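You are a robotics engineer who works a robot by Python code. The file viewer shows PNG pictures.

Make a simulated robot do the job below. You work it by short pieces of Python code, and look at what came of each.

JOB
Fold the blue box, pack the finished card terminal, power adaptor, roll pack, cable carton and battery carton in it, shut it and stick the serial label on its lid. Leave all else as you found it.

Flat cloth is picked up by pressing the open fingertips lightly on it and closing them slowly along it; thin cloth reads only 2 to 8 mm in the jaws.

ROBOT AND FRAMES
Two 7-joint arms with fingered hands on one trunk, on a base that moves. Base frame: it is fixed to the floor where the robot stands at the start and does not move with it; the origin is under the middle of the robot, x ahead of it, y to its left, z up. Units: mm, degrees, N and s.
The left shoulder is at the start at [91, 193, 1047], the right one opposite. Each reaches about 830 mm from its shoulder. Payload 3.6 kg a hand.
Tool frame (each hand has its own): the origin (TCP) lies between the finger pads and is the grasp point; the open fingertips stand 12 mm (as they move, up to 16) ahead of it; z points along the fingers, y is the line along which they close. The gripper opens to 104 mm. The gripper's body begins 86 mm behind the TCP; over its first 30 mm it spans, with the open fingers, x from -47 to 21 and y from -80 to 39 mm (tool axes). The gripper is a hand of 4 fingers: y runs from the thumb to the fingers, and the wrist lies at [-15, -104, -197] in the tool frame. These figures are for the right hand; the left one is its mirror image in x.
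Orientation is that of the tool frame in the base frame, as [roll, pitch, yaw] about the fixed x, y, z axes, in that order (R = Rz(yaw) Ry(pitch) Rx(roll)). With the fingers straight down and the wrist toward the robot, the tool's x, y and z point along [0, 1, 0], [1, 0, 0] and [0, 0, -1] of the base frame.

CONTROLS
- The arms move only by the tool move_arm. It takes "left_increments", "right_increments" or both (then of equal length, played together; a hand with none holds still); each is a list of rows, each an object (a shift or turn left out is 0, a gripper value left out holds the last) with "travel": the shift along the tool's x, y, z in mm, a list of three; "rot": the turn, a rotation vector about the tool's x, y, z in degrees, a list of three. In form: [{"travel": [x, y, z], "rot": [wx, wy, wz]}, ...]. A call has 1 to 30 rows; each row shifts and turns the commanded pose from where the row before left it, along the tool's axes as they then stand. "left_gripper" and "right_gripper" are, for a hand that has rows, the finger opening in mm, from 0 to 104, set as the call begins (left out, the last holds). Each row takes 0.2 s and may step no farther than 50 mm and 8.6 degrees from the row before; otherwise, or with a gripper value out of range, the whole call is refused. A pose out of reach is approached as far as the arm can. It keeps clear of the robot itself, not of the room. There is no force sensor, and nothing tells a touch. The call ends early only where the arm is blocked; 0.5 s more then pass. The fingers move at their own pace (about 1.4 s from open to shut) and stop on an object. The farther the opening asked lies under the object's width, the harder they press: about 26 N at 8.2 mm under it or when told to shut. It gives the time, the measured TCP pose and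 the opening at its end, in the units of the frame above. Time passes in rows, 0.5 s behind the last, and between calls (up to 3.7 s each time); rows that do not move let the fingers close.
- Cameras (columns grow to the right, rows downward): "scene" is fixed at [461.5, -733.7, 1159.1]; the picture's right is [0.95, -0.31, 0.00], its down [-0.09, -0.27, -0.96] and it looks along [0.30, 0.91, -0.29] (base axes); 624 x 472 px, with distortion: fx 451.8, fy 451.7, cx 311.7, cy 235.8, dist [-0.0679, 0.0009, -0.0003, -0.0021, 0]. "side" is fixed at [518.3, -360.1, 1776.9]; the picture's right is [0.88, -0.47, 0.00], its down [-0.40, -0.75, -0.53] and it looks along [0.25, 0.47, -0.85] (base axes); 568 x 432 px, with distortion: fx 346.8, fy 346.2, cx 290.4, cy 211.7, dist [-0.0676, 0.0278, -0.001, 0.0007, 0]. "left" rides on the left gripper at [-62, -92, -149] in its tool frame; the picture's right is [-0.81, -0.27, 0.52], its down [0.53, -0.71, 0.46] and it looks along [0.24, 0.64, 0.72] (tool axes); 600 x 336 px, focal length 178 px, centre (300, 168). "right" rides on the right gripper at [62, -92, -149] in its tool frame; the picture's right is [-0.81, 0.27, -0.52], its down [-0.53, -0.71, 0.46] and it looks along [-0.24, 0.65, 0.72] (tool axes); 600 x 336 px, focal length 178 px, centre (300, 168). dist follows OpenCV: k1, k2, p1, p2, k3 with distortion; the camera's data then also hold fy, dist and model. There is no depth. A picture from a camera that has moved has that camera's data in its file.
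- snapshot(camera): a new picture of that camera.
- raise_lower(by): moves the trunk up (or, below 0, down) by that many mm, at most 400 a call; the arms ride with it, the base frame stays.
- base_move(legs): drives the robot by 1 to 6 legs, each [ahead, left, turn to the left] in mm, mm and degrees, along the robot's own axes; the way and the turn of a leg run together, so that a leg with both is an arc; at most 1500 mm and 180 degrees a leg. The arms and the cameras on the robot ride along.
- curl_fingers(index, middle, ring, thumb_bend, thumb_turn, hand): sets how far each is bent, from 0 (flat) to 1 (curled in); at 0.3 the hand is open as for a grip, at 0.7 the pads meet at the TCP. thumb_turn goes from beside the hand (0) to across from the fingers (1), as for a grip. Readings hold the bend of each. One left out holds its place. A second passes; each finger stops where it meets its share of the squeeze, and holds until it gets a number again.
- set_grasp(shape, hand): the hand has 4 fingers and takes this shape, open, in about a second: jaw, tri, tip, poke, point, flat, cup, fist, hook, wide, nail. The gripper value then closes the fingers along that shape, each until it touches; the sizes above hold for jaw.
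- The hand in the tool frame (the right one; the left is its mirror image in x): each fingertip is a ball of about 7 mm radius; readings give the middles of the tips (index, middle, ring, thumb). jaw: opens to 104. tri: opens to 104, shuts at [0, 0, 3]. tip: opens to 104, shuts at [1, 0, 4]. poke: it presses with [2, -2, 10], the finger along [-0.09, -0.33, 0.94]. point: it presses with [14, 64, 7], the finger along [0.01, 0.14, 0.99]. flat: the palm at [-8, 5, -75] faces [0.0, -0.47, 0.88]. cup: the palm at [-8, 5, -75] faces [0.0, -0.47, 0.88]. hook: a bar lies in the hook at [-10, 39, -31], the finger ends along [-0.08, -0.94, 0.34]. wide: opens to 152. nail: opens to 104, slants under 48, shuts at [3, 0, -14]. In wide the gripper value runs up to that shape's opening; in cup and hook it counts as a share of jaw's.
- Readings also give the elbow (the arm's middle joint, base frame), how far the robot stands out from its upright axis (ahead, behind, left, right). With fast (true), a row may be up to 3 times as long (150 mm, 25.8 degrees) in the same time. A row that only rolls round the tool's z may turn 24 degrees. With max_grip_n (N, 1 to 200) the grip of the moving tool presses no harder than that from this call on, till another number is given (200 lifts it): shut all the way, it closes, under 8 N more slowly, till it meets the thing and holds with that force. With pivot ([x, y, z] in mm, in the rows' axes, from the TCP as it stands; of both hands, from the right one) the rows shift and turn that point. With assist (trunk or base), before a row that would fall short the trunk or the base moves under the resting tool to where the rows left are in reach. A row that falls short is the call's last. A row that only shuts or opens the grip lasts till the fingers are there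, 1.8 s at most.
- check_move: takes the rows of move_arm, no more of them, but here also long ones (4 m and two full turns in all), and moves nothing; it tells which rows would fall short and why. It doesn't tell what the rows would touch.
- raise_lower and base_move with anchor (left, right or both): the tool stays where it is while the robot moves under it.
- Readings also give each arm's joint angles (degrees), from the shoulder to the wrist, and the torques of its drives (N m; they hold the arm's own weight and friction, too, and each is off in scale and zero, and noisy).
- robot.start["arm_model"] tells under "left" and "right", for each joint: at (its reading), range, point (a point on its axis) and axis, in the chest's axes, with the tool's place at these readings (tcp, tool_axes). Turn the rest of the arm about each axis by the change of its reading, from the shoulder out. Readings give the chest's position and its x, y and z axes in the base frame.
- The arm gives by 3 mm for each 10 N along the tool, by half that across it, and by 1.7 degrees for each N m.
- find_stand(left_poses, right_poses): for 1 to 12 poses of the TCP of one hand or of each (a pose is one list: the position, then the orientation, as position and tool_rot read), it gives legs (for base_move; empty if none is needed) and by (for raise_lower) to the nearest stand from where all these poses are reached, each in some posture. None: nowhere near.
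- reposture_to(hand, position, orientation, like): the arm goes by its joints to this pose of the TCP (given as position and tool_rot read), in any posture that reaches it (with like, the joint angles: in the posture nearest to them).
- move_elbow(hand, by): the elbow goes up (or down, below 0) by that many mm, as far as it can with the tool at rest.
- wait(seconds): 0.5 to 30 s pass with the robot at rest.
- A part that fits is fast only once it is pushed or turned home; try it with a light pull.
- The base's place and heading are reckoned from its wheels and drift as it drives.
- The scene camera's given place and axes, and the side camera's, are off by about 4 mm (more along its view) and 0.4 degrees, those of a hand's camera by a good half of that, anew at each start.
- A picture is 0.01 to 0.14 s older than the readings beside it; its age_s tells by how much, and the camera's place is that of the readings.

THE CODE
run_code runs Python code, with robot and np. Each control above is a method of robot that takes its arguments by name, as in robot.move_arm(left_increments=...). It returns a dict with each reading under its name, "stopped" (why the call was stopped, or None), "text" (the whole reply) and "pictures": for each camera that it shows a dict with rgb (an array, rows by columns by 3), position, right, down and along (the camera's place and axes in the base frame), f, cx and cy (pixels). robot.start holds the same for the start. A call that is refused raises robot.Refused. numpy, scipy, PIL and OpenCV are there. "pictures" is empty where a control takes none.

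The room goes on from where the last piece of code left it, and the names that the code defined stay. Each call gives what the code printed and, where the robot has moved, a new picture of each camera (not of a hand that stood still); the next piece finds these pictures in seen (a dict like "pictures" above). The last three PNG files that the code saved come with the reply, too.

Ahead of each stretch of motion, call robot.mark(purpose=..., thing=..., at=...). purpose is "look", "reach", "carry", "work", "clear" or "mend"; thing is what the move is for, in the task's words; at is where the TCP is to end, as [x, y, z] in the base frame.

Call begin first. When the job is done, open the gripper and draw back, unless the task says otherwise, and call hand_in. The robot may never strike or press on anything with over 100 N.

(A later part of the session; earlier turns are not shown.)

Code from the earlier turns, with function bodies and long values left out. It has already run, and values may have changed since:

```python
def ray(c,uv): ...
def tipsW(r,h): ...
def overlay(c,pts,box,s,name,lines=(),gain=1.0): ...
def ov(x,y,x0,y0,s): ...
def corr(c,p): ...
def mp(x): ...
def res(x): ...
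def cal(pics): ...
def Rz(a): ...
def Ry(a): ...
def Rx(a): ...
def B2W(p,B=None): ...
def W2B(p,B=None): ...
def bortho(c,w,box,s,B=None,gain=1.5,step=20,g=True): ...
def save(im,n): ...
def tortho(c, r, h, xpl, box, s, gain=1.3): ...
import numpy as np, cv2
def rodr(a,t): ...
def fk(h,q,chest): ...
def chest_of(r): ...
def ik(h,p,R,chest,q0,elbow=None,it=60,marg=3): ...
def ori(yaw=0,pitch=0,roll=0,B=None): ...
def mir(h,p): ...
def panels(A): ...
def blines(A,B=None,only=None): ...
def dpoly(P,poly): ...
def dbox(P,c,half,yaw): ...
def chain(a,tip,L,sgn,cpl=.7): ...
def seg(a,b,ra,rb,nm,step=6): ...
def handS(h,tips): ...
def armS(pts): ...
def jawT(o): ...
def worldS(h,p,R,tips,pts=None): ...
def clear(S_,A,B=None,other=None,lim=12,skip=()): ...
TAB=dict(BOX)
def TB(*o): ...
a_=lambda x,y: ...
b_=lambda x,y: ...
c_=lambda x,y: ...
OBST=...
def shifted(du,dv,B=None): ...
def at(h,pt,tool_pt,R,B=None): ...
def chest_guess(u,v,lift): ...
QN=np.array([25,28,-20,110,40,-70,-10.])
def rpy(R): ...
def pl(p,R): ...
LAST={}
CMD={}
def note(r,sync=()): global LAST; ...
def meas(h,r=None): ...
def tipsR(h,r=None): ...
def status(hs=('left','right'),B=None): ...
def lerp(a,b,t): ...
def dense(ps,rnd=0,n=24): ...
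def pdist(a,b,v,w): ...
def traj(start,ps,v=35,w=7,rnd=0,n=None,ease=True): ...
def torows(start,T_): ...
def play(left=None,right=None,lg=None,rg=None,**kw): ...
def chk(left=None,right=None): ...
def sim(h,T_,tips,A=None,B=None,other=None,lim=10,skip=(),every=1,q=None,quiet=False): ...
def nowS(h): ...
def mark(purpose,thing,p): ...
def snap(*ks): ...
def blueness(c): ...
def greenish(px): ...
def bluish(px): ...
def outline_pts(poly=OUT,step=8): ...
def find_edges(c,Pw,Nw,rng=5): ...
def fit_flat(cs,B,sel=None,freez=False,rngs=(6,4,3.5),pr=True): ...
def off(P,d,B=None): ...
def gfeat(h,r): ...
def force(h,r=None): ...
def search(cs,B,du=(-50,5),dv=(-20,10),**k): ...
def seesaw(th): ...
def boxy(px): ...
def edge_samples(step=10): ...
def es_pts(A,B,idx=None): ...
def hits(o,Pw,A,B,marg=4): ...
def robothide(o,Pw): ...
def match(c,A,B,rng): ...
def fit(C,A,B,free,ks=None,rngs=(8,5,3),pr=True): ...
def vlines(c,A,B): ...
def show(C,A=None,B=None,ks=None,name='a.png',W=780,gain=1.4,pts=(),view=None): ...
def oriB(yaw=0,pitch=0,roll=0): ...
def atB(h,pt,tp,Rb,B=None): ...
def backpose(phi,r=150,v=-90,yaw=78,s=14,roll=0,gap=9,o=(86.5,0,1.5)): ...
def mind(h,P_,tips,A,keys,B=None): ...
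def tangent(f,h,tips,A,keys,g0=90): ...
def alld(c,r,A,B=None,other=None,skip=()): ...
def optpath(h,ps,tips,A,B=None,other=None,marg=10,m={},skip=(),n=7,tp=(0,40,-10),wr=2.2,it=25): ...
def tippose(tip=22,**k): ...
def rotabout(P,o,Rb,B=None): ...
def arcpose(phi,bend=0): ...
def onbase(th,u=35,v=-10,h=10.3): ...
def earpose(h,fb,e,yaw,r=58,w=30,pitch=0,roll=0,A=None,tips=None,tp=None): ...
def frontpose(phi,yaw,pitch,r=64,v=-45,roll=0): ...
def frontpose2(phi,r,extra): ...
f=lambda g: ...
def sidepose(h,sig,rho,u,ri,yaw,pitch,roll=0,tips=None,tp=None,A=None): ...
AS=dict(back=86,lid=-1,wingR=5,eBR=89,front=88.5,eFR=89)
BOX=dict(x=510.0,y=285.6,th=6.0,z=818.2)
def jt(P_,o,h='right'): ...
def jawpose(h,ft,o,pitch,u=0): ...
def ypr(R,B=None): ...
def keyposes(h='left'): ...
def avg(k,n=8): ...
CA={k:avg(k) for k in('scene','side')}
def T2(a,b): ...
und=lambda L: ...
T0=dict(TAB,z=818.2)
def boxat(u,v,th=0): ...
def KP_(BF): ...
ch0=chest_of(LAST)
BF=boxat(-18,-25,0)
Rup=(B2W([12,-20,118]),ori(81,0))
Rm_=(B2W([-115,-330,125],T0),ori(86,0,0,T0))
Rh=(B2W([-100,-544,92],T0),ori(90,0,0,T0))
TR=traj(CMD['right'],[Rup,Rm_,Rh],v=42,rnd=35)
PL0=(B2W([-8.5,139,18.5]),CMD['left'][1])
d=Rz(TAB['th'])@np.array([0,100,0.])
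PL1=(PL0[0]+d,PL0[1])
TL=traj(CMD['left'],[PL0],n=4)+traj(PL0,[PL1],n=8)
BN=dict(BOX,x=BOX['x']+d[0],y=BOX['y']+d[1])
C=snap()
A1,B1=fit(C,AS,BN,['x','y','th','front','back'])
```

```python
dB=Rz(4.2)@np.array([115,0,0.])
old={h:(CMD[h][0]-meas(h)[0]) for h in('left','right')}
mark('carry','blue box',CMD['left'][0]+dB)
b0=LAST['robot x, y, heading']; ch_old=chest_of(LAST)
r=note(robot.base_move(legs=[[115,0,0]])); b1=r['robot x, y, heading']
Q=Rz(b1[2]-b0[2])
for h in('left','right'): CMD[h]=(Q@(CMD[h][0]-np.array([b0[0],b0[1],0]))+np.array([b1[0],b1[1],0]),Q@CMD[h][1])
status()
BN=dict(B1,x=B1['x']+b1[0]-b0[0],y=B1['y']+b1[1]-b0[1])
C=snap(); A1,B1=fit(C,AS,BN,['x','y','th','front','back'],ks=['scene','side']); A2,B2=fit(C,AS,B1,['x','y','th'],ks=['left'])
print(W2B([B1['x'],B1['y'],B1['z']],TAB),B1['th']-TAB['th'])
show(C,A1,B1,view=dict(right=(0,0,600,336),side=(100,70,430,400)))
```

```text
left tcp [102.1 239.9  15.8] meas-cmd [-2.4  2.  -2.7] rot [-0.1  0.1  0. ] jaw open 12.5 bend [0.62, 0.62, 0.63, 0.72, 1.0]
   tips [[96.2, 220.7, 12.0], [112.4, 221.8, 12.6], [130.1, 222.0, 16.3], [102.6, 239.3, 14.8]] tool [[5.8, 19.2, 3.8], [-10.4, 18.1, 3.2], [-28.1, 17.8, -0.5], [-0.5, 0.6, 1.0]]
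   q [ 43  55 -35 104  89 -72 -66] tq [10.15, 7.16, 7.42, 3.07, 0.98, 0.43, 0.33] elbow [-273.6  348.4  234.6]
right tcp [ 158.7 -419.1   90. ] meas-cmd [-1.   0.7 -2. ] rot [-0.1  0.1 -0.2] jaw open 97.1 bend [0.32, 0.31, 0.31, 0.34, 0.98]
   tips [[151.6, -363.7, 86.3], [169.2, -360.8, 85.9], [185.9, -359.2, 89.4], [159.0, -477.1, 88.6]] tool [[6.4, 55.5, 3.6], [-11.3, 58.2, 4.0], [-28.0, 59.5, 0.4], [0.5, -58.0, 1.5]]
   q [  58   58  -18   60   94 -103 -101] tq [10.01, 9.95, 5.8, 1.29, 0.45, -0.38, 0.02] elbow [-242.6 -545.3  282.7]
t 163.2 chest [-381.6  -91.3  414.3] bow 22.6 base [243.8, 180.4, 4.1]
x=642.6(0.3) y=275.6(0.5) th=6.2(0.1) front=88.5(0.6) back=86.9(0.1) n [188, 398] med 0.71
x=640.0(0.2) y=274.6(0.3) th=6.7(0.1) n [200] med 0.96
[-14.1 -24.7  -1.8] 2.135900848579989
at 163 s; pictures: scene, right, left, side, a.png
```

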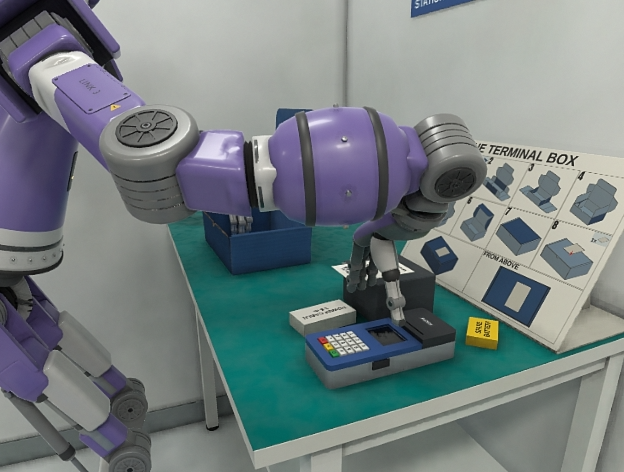

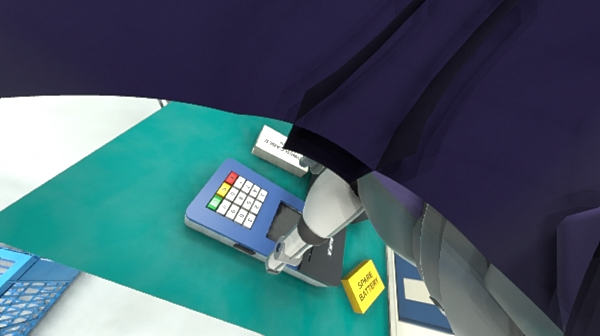

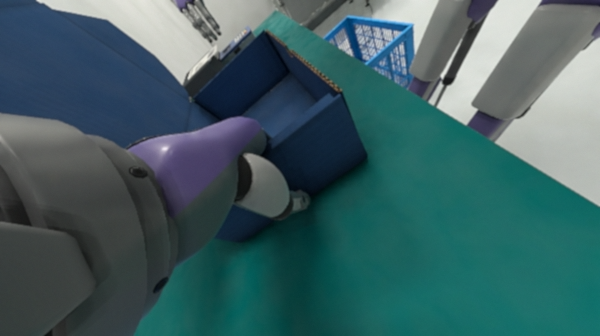

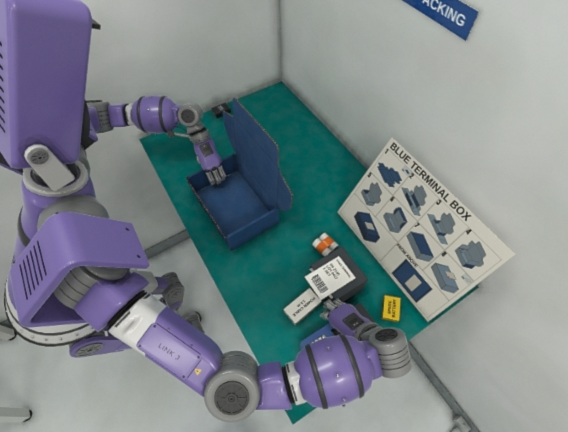

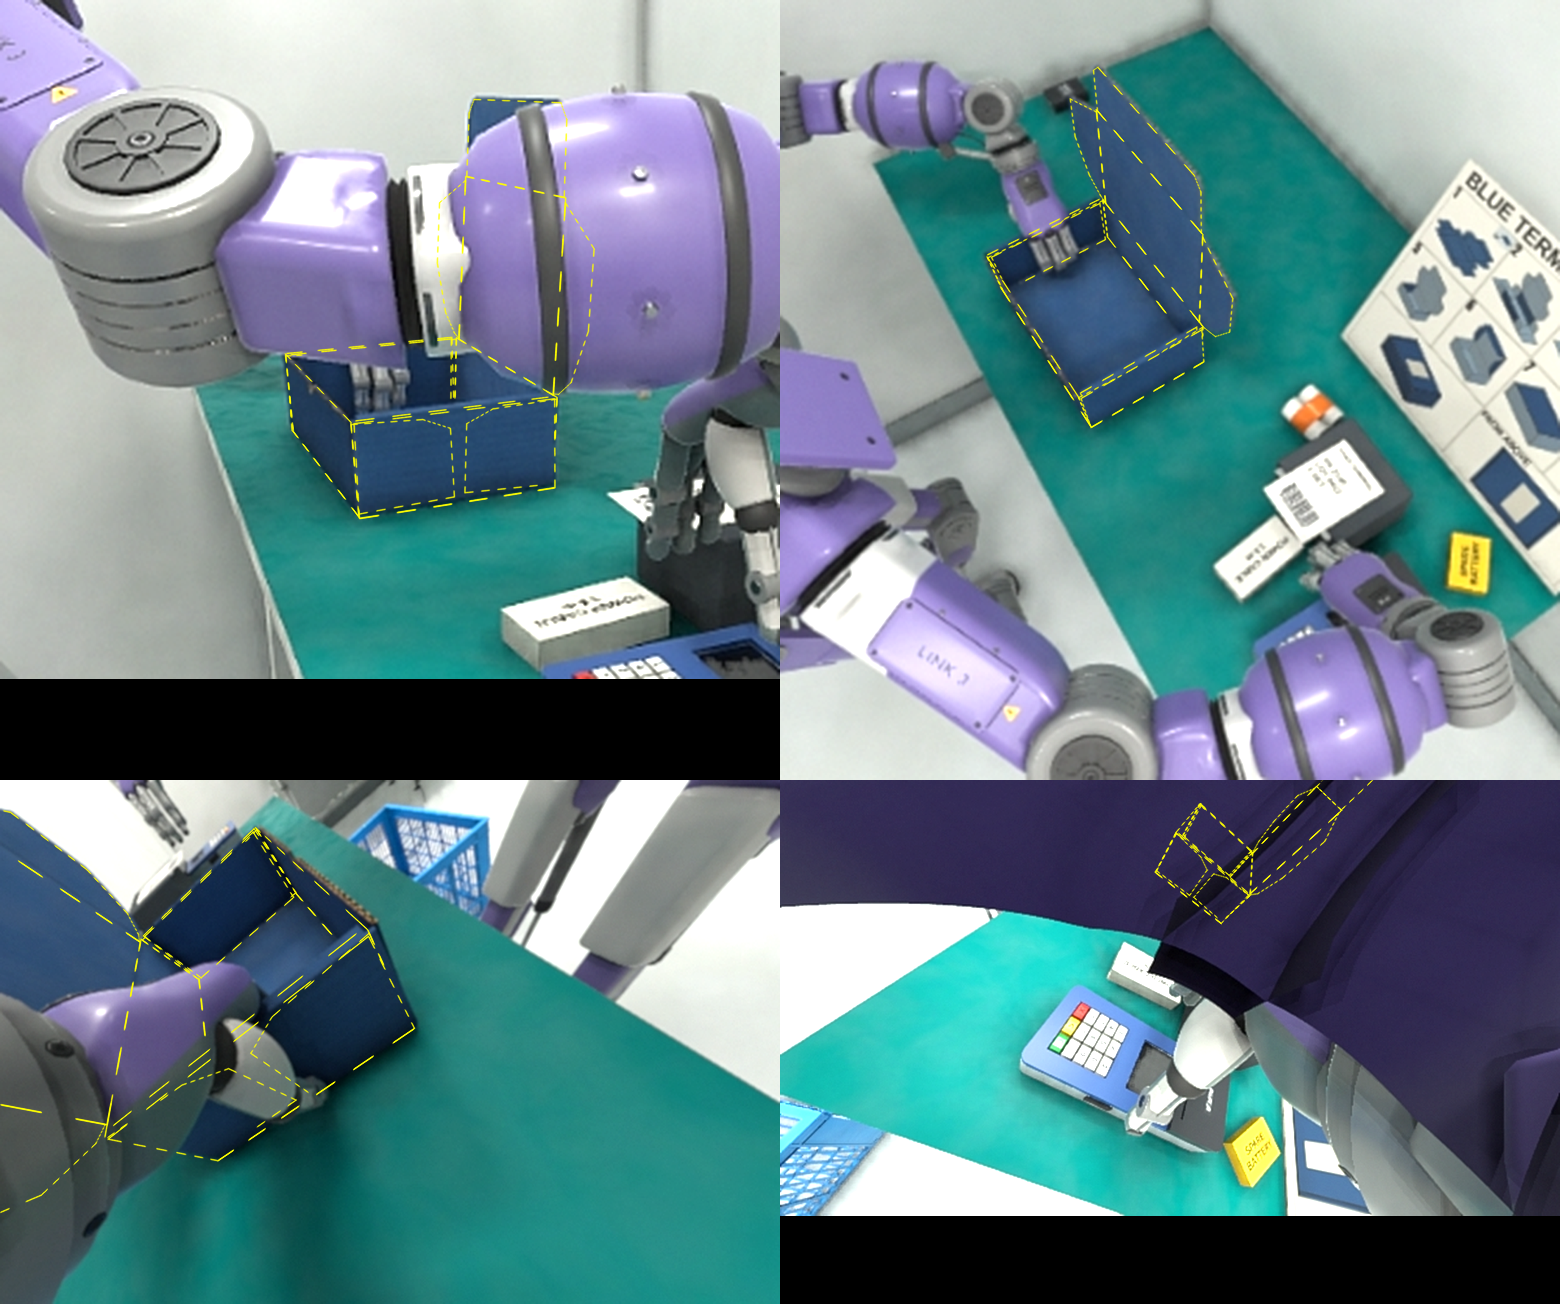

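```python
BOX.update(x=641.5,y=275,th=6.5); AS.update(front=88,back=86.7)
save(bortho(C['right'],35,(-100,240,-620,-400),4,T0,1.0),'a.png')
tp=[list(p)+[7.3] for p in tipsW(LAST,'right')]
save(np.hstack([overlay(C['scene'],tp,(330,230,430,350),7,None,(),1.5),overlay(C['side'],tp,(300,270,400,390),7,None,(),1.5)]),'b.png')
print(W2B(tipsW(LAST,'right'),T0),W2B(CMD['right'][0],T0))
```

```text
[[   6.5 -491.1   86.3]
 [  24.2 -488.5   85.9]
 [  41.  -487.3   89.4]
 [  11.8 -604.6   88.6]] [  13.6 -547.3   92. ]
at 163 s; pictures: a.png, b.png
```

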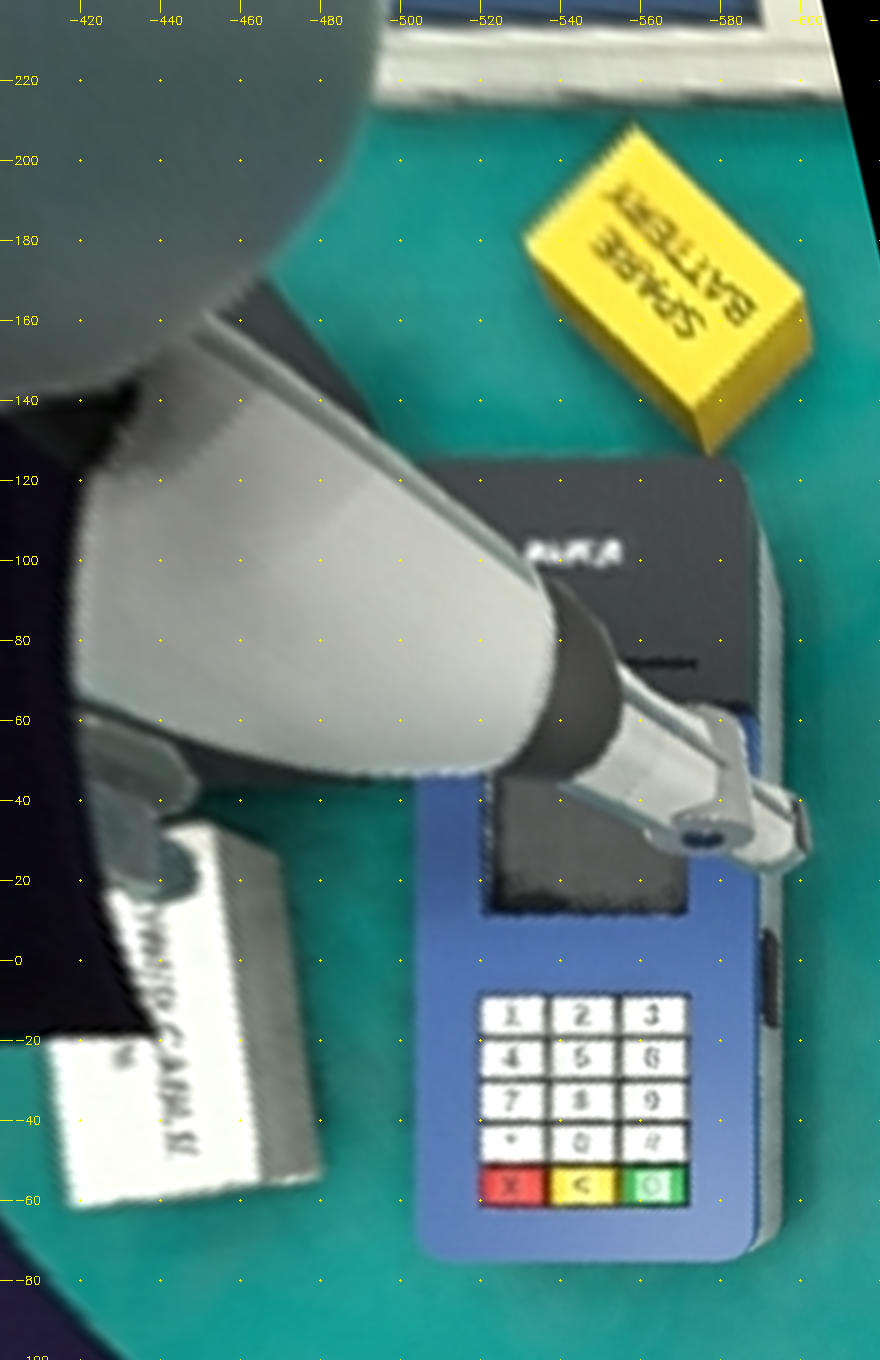

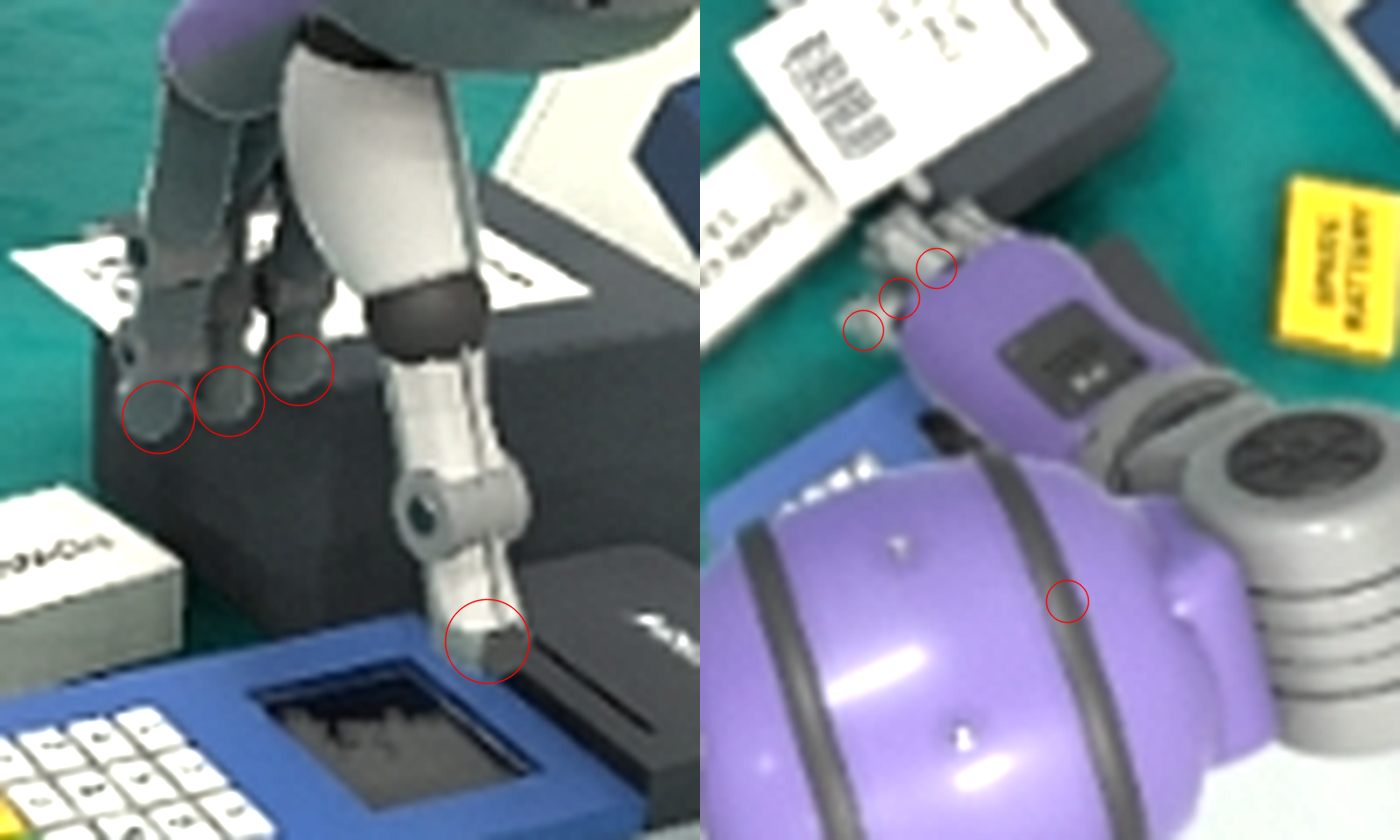

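```python
RG=(B2W([21,-545.5,23],T0),ori(90,0,0,T0))
TR=traj(CMD['right'],[off(RG,[-2,0,45]),RG],n=7,rnd=15)
sim('right',TR[2:],jawT(103),None,lim=9)
La=off(CMD['left'],[0,-8,0]); La=(La[0],La[1])
Lb=(B2W([-10,133,112]),ori(-90,0))
TL=traj(CMD['left'],[La],n=3)+traj(La,[Lb],n=4,ease=False)
sim('left',TL,jawT(44),AS,lim=9)
LH=(B2W([128,385,80],T0),ori(-2,0,18,T0))
seed=[Lb,(B2W([-10,215,125],T0),ori(-62,0,5,T0)),(B2W([50,320,110],T0),ori(-25,0,13,T0)),LH]
PP=optpath('left',seed,jawT(86),AS,marg=25,m=dict(wallL=18,sideL=14,innerL=14,eFL=10,eBL=10),n=6)
TL2=traj(Lb,PP,v=42,w=8,rnd=20); print(len(TL2))
for p in TL2: print(np.round(W2B(p[0],T0)),ypr(p[1],T0))
sim('left',TL2,jawT(86),AS,lim=25)
chk(TL+TL2,TR)
```

```text
0 e0 [  57   45    2   54   70 -112 -107] 
1 e0 [  57   44    4   52   68 -112 -109] printer/ring2:8 terminal/middle3:9
2 e0 [  57   43    3   50   67 -110 -111] terminal/index3:7 printer/ring2:8
3 e0 [  57   43    2   48   66 -109 -112] terminal/index2:6 printer/ring2:8
4 e0 [  58   43    2   47   66 -108 -113] terminal/index2:4 printer/ring2:8
0 e0 [ 32  29  -4 104  69 -99 -70] base/middle3:4 table/middle3:7 innerL/index1:7
1 e0 [ 32  29  -5 104  68 -99 -70] base/middle3:4 table/middle3:7 innerL/palm:9
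2 e0 [ 32  29  -5 104  68 -99 -70] base/middle3:4 table/middle3:7
3 e0 [  33   30   -4  107   70 -101  -66] 
4 e0 [  34   30   -3  110   72 -104  -62] 
5 e0 [  36   31   -2  113   74 -106  -58] 
6 e0 [  38   32   -1  115   76 -107  -54] 
13
[-28. 122. 110.] [-84.  -0.   1.]
[-24. 151. 107.] [-77.  -0.   2.]
[-18. 180. 103.] [-70.  -0.   3.]
[-11. 206.  99.] [-62.  -0.   5.]
[ -1. 232.  95.] [-55.  -1.   6.]
[ 12. 255.  93.] [-48.  -1.   8.]
[ 27. 277.  90.] [-41.  -1.   9.]
[ 44. 298.  88.] [-34.  -1.  11.]
[ 62. 319.  87.] [-26.  -1.  13.]
[ 81. 339.  85.] [-19.  -1.  14.]
[100. 359.  83.] [-12.  -1.  16.]
[121. 378.  81.] [-5. -0. 17.]
[128. 385.  80.] [-2.  0. 18.]
0 e0 [  36   33    2  115   75 -106  -54] 
1 e0 [  33   34    7  115   73 -104  -53] sideL/middle3:12 innerL/index3:12 eBL/middle3:18
2 e0 [  29   35   12  115   71 -101  -52] sideL/index3:20
3 e0 [ 27  35  16 114  68 -98 -51] wingL/ring1:22
4 e0 [ 25  36  18 113  65 -94 -49] 
5 e0 [ 25  36  19 111  61 -91 -47] 
6 e0 [ 26  36  19 109  57 -88 -43] 
7 e0 [ 28  37  18 106  52 -84 -39] 
8 e0 [ 30  37  17 103  46 -81 -34] 
9 e0 [ 33  37  14 100  40 -78 -29] 
10 e0 [ 37  38  11  95  34 -76 -23] 
11 e0 [ 41  38   7  90  28 -73 -17] 
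12 e0 [ 43  38   6  88  26 -72 -15] 
left check: every row is in reach
left fingertips at the last pose, as now bent (base frame): [[771.0, 693.0, 891.0], [770.0, 709.0, 896.0], [769.0, 724.0, 905.0], [753.0, 697.0, 895.0]]
right check: every row is in reach
right fingertips at the last pose, as now bent (base frame): [[702.0, -184.0, 836.0], [719.0, -181.0, 836.0], [736.0, -179.0, 839.0], [716.0, -297.0, 838.0]]
at 163 s; pictures: scene, side
```

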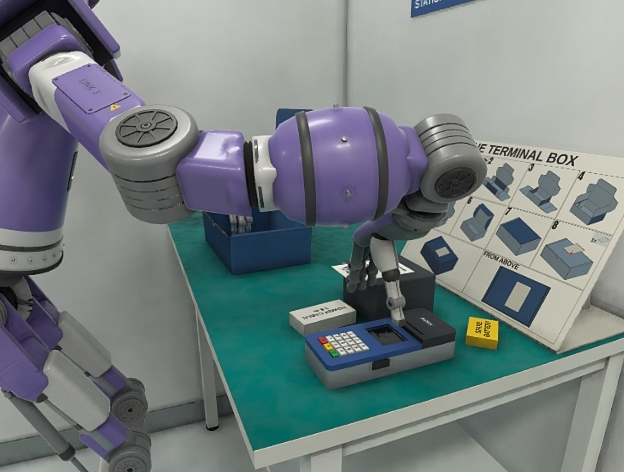

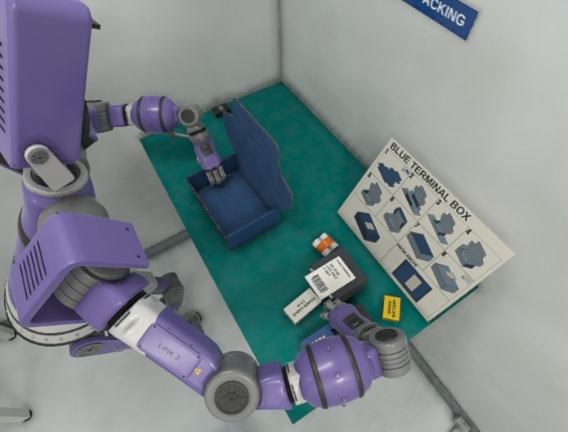

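```python
mark('reach','card terminal',RG)
play(left=TL,right=TR,lg=44,rg=104); status(B=T0)
C=snap(); A1,B1=fit(C,AS,BOX,['x','y','th','front','back'],ks=['scene','side','left'])
save(np.hstack([overlay(C['scene'],[],(290,250,470,400),5,None,(),1.3),overlay(C['right'],[],(130,130,430,336),3.641,None,(),1.0)[:750]]),'a.png')
overlay(C['left'],[],(200,0,440,240),4,'b.png',(),1.8)
```

```text
left tcp [-34.6 109.8 110.9] meas-cmd [-3.8  2.5 -1.1] rot [-0.1 -0.1 -0.3] jaw open 44.7 bend [0.53, 0.53, 0.53, 0.53, 1.0]
   tips [[-39.3, 80.4, 107.1], [-22.3, 81.1, 106.9], [-5.9, 81.0, 111.5], [-36.2, 139.8, 108.1]] tool [[5.7, 29.2, 3.8], [-11.3, 29.1, 4.1], [-27.7, 29.8, -0.5], [0.5, -30.1, 2.7]]
   q [ 48  60 -30 115  94 -76 -52] tq [9.95, 6.41, 7.41, 1.99, 0.8, 0.5, 0.3] elbow [-268.8  364.3  267.8]
right tcp [  18.5 -542.4   22.2] meas-cmd [-2.5  3.1 -0.8] rot [-0.1  0.  -0.3] jaw open 95.7 bend [0.31, 0.3, 0.3, 0.34, 0.97]
   tips [[13.3, -484.6, 18.9], [29.3, -483.7, 18.2], [46.9, -482.2, 21.6], [17.9, -602.9, 21.0]] tool [[5.5, 57.8, 3.2], [-10.5, 58.8, 3.9], [-28.1, 60.4, 0.5], [0.2, -60.5, 1.3]]
   q [  58   52  -21   49   89  -98 -110] tq [9.66, 10.31, 4.81, 1.55, 0.51, -0.47, 0.01] elbow [-224. -524.  260.]
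t 165.7 chest [-381.7  -90.   414.8] bow 22.5 base [244.2, 180.4, 4.1]
x=644.3(0.3) y=268.7(0.3) th=7.0(0.1) front=88.3(0.3) back=86.7(0.1) n [135, 391, 211] med 0.58
at 166 s; pictures: scene, right, left, side, a.png, b.png
```

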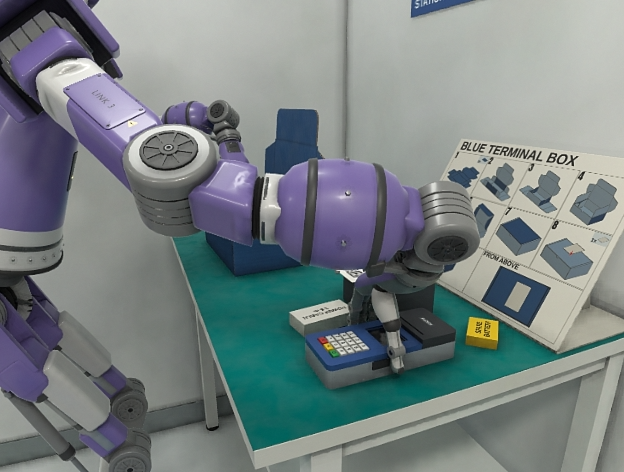

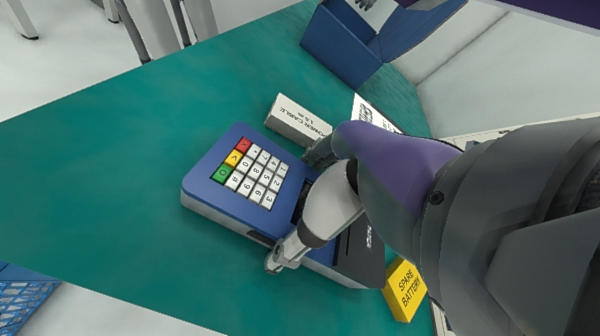

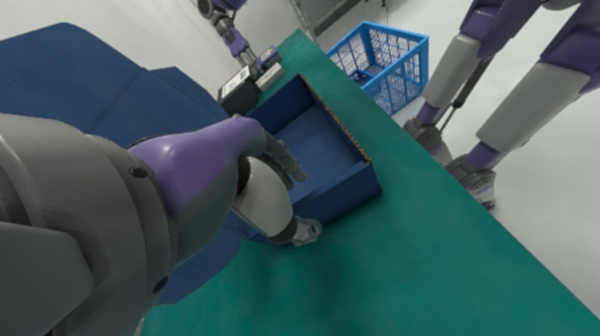

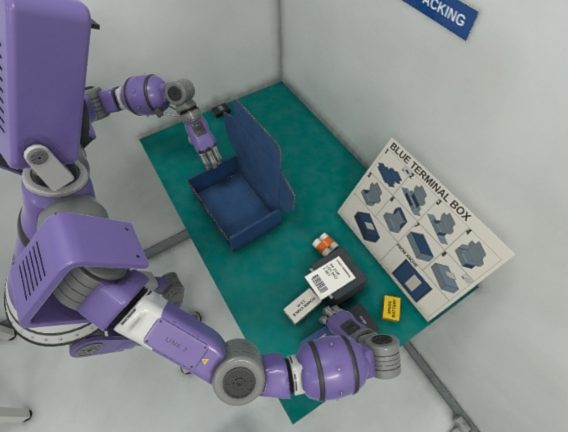

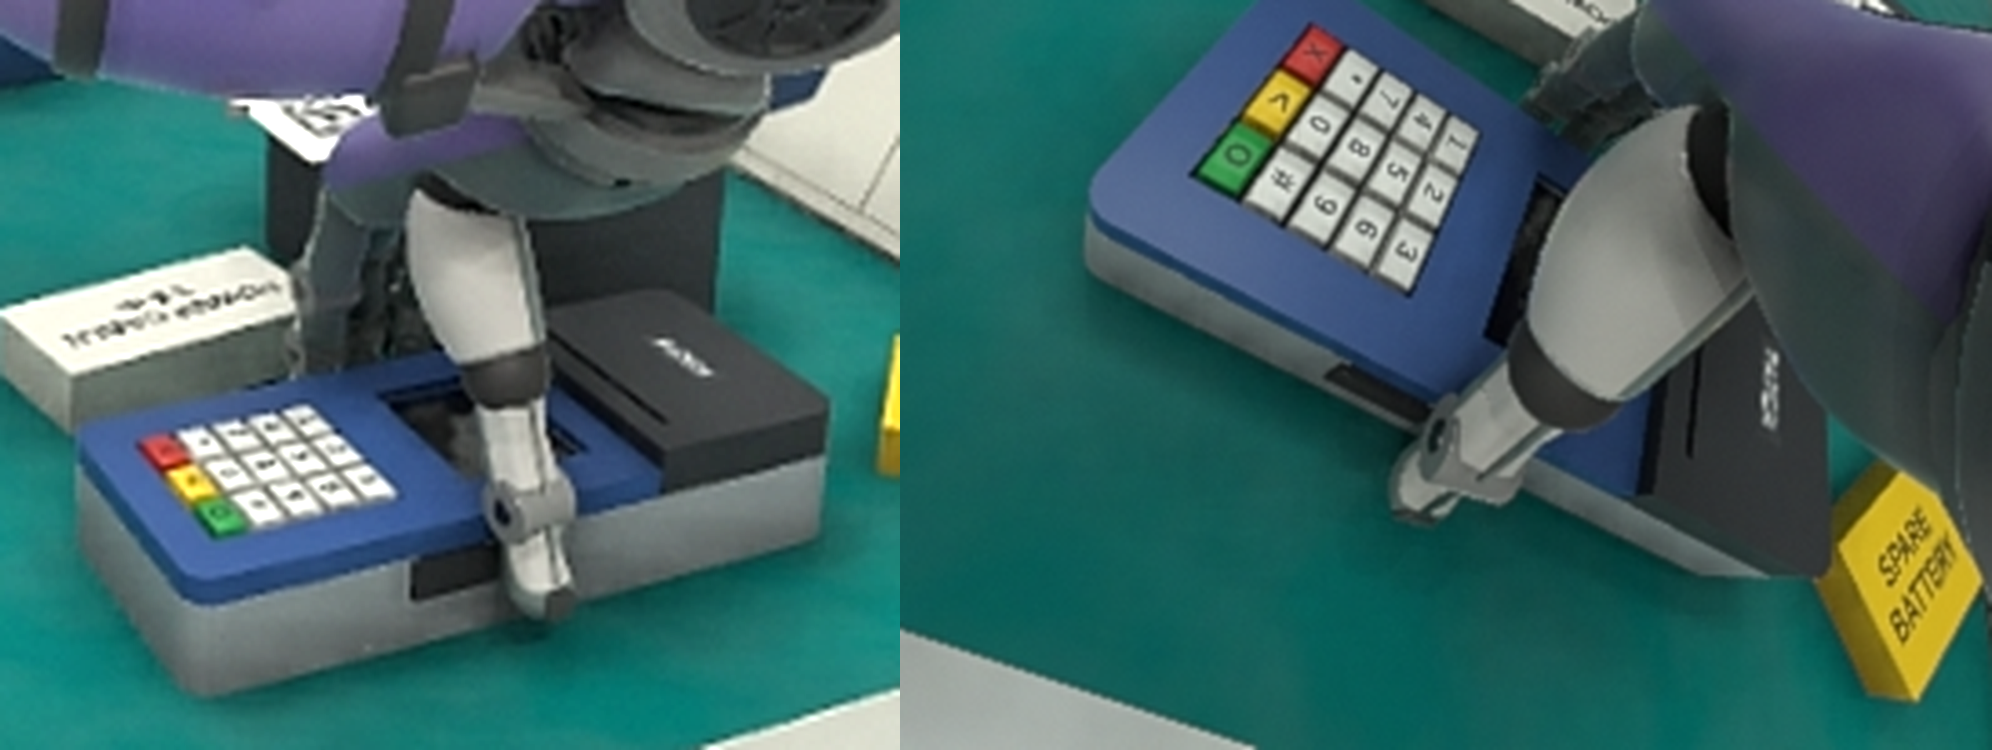

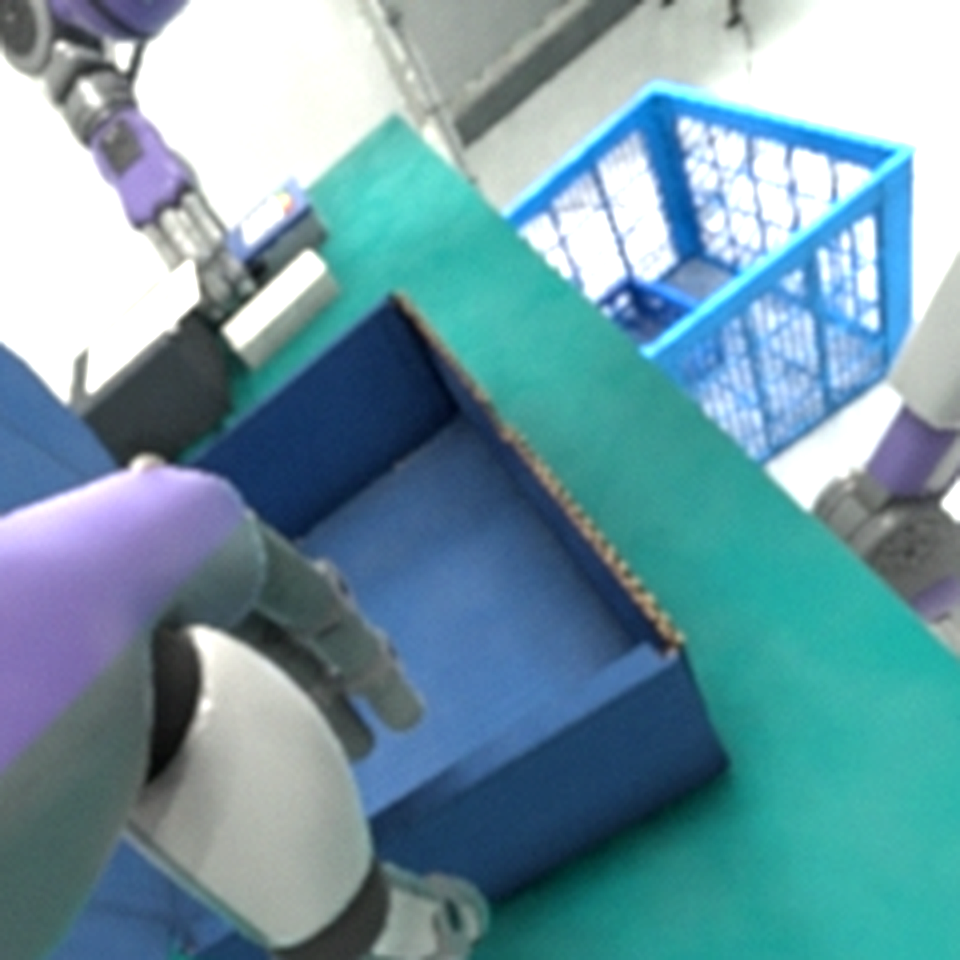

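```python
BOX.update(B1)
RG2=off(RG,[3,-3,0],T0)
mark('reach','card terminal',RG2)
play(left=traj(CMD['left'],PP,v=42,w=8,rnd=20),right=traj(CMD['right'],[RG2],n=2),lg=88,rg=0); status(B=T0)
C=snap()
overlay(C['left'],[],(150,60,500,336),4,'b.png',(),1.8)
save(np.hstack([bortho(C['left'],28,(90,200,340,460),5,T0,2.2),bortho(C['left'],0,(90,200,340,460),5,T0,2.2)]),'a.png')
```

```text
left tcp [126.  387.5  78.1] meas-cmd [-2.   2.5 -1.9] rot [-0.1  0.2  0.1] jaw open 88.5 bend [0.36, 0.36, 0.36, 0.36, 0.98]
   tips [[177.2, 381.7, 72.0], [177.2, 396.9, 77.8], [177.4, 412.4, 86.2], [73.9, 389.7, 75.2]] tool [[5.7, 51.4, 4.4], [-10.6, 50.8, 3.6], [-27.9, 50.5, 0.3], [0.5, -52.2, 3.1]]
   q [ 47  60 -22  88  40 -59   7] tq [11.35, 9.77, 8.0, 2.26, 0.0, 0.77, 0.32] elbow [-267.   362.8  266.1]
right tcp [  21.2 -546.1   22.1] meas-cmd [-2.8  2.4 -0.9] rot [-0.1  0.1 -0.1] jaw open 76.6 bend [0.41, 0.41, 0.41, 0.42, 0.99]
   tips [[15.5, -501.8, 16.6], [32.2, -500.6, 18.5], [49.4, -499.4, 22.1], [21.3, -594.0, 20.2]] tool [[5.8, 44.3, 5.4], [-10.9, 45.5, 3.5], [-28.1, 46.8, -0.1], [-0.2, -47.9, 2.0]]
   q [  60   52  -22   46   88  -99 -111] tq [10.37, 9.3, 4.58, 1.81, 0.63, -0.47, 0.12] elbow [-217.1 -518.3  262.1]
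t 169.2 chest [-381.7  -90.1  414.8] bow 22.5 base [244.2, 180.4, 4.1]
at 169 s; pictures: scene, right, left, side, b.png, a.png
```

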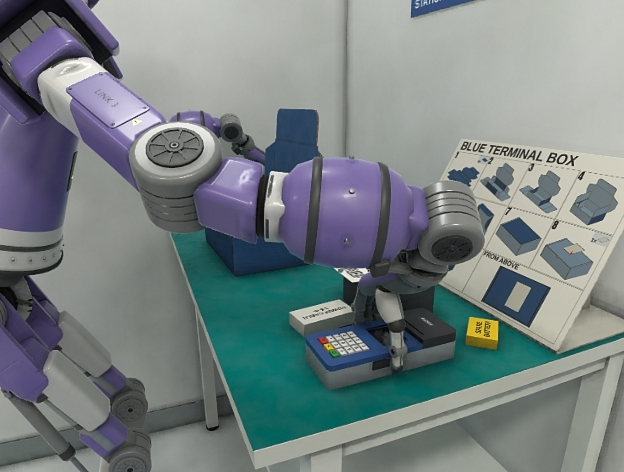

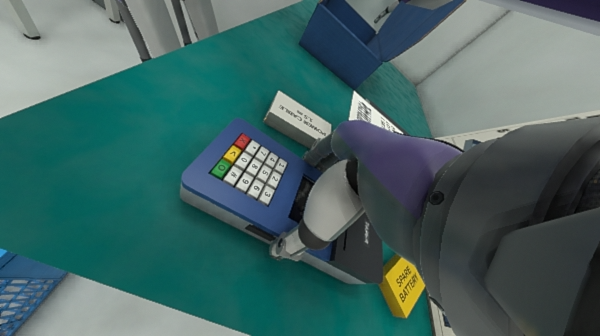

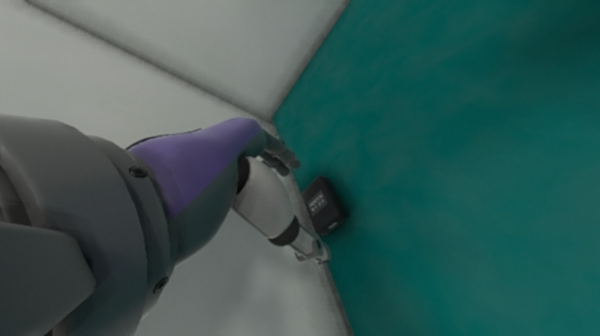

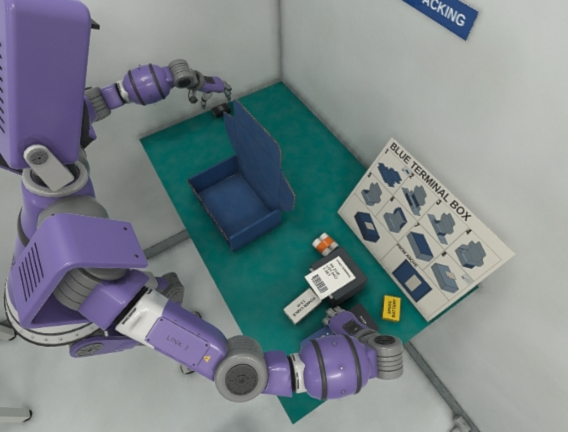

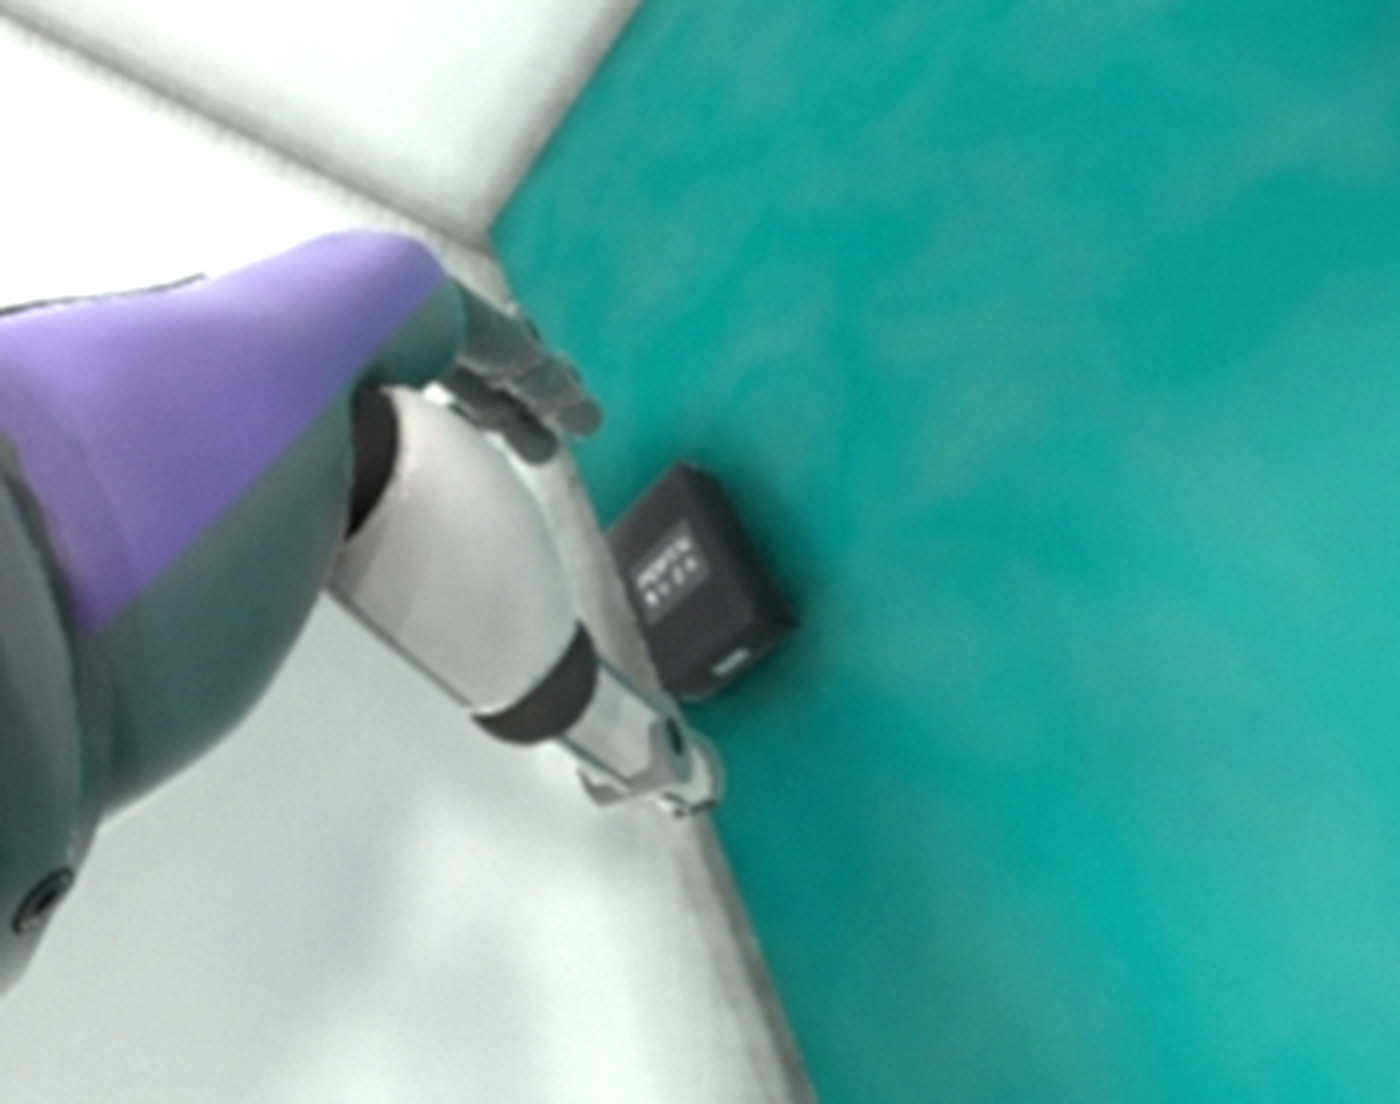

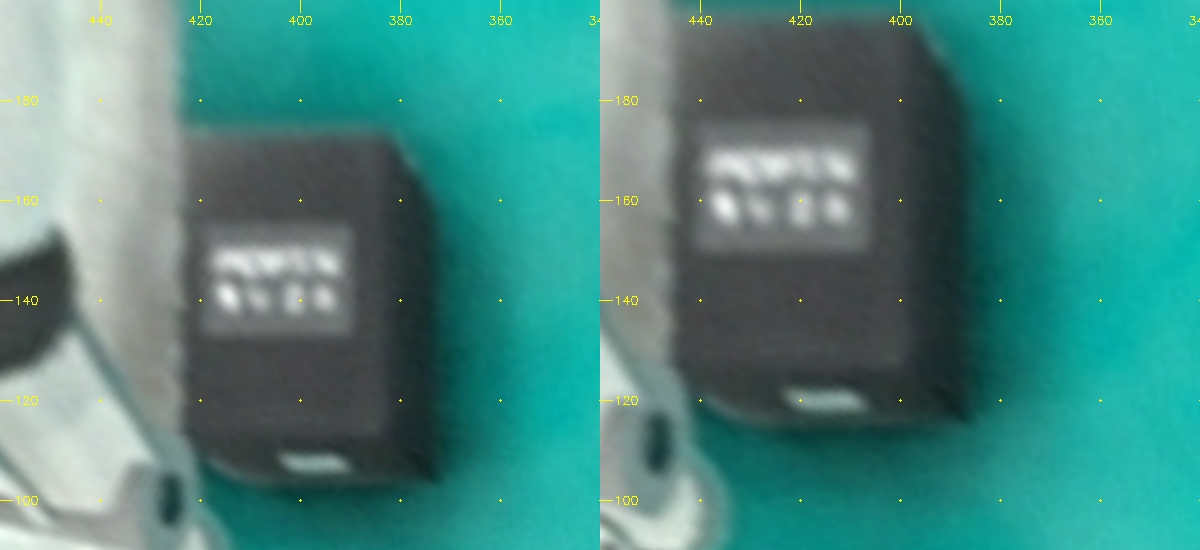

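```python
def boxlines(c,half,yaw,B=None):
    s=np.array([[1,1],[1,-1],[-1,-1],[-1,1],[1,1]])*half[:2]; L=[]
    for z in(-1,1): L.append(B2W(np.c_[s,np.full(5,z*half[2])]@Rz(yaw).T+c,B or T0))
    for i in range(4): L.append(np.array([L[0][i],L[1][i]]))
    return L
LL=boxlines(np.array([147,406.5,11.3]),np.array([31,20.5,11.3]),0)
a=[overlay(CA['scene'],[],(250,192,290,217),16,None,l,2.5) for l in((),LL)]
b=[overlay(CA['side'],[],(203,97,243,122),16,None,l,2.5) for l in((),LL)]
c=[overlay(C['left'],[],(280,170,380,245),6.4,None,l,2.5) for l in((),LL)]
save(np.vstack([np.hstack(a),np.hstack(b),np.hstack(c)]),'a.png')
```

```text
at 169 s; pictures: a.png
```

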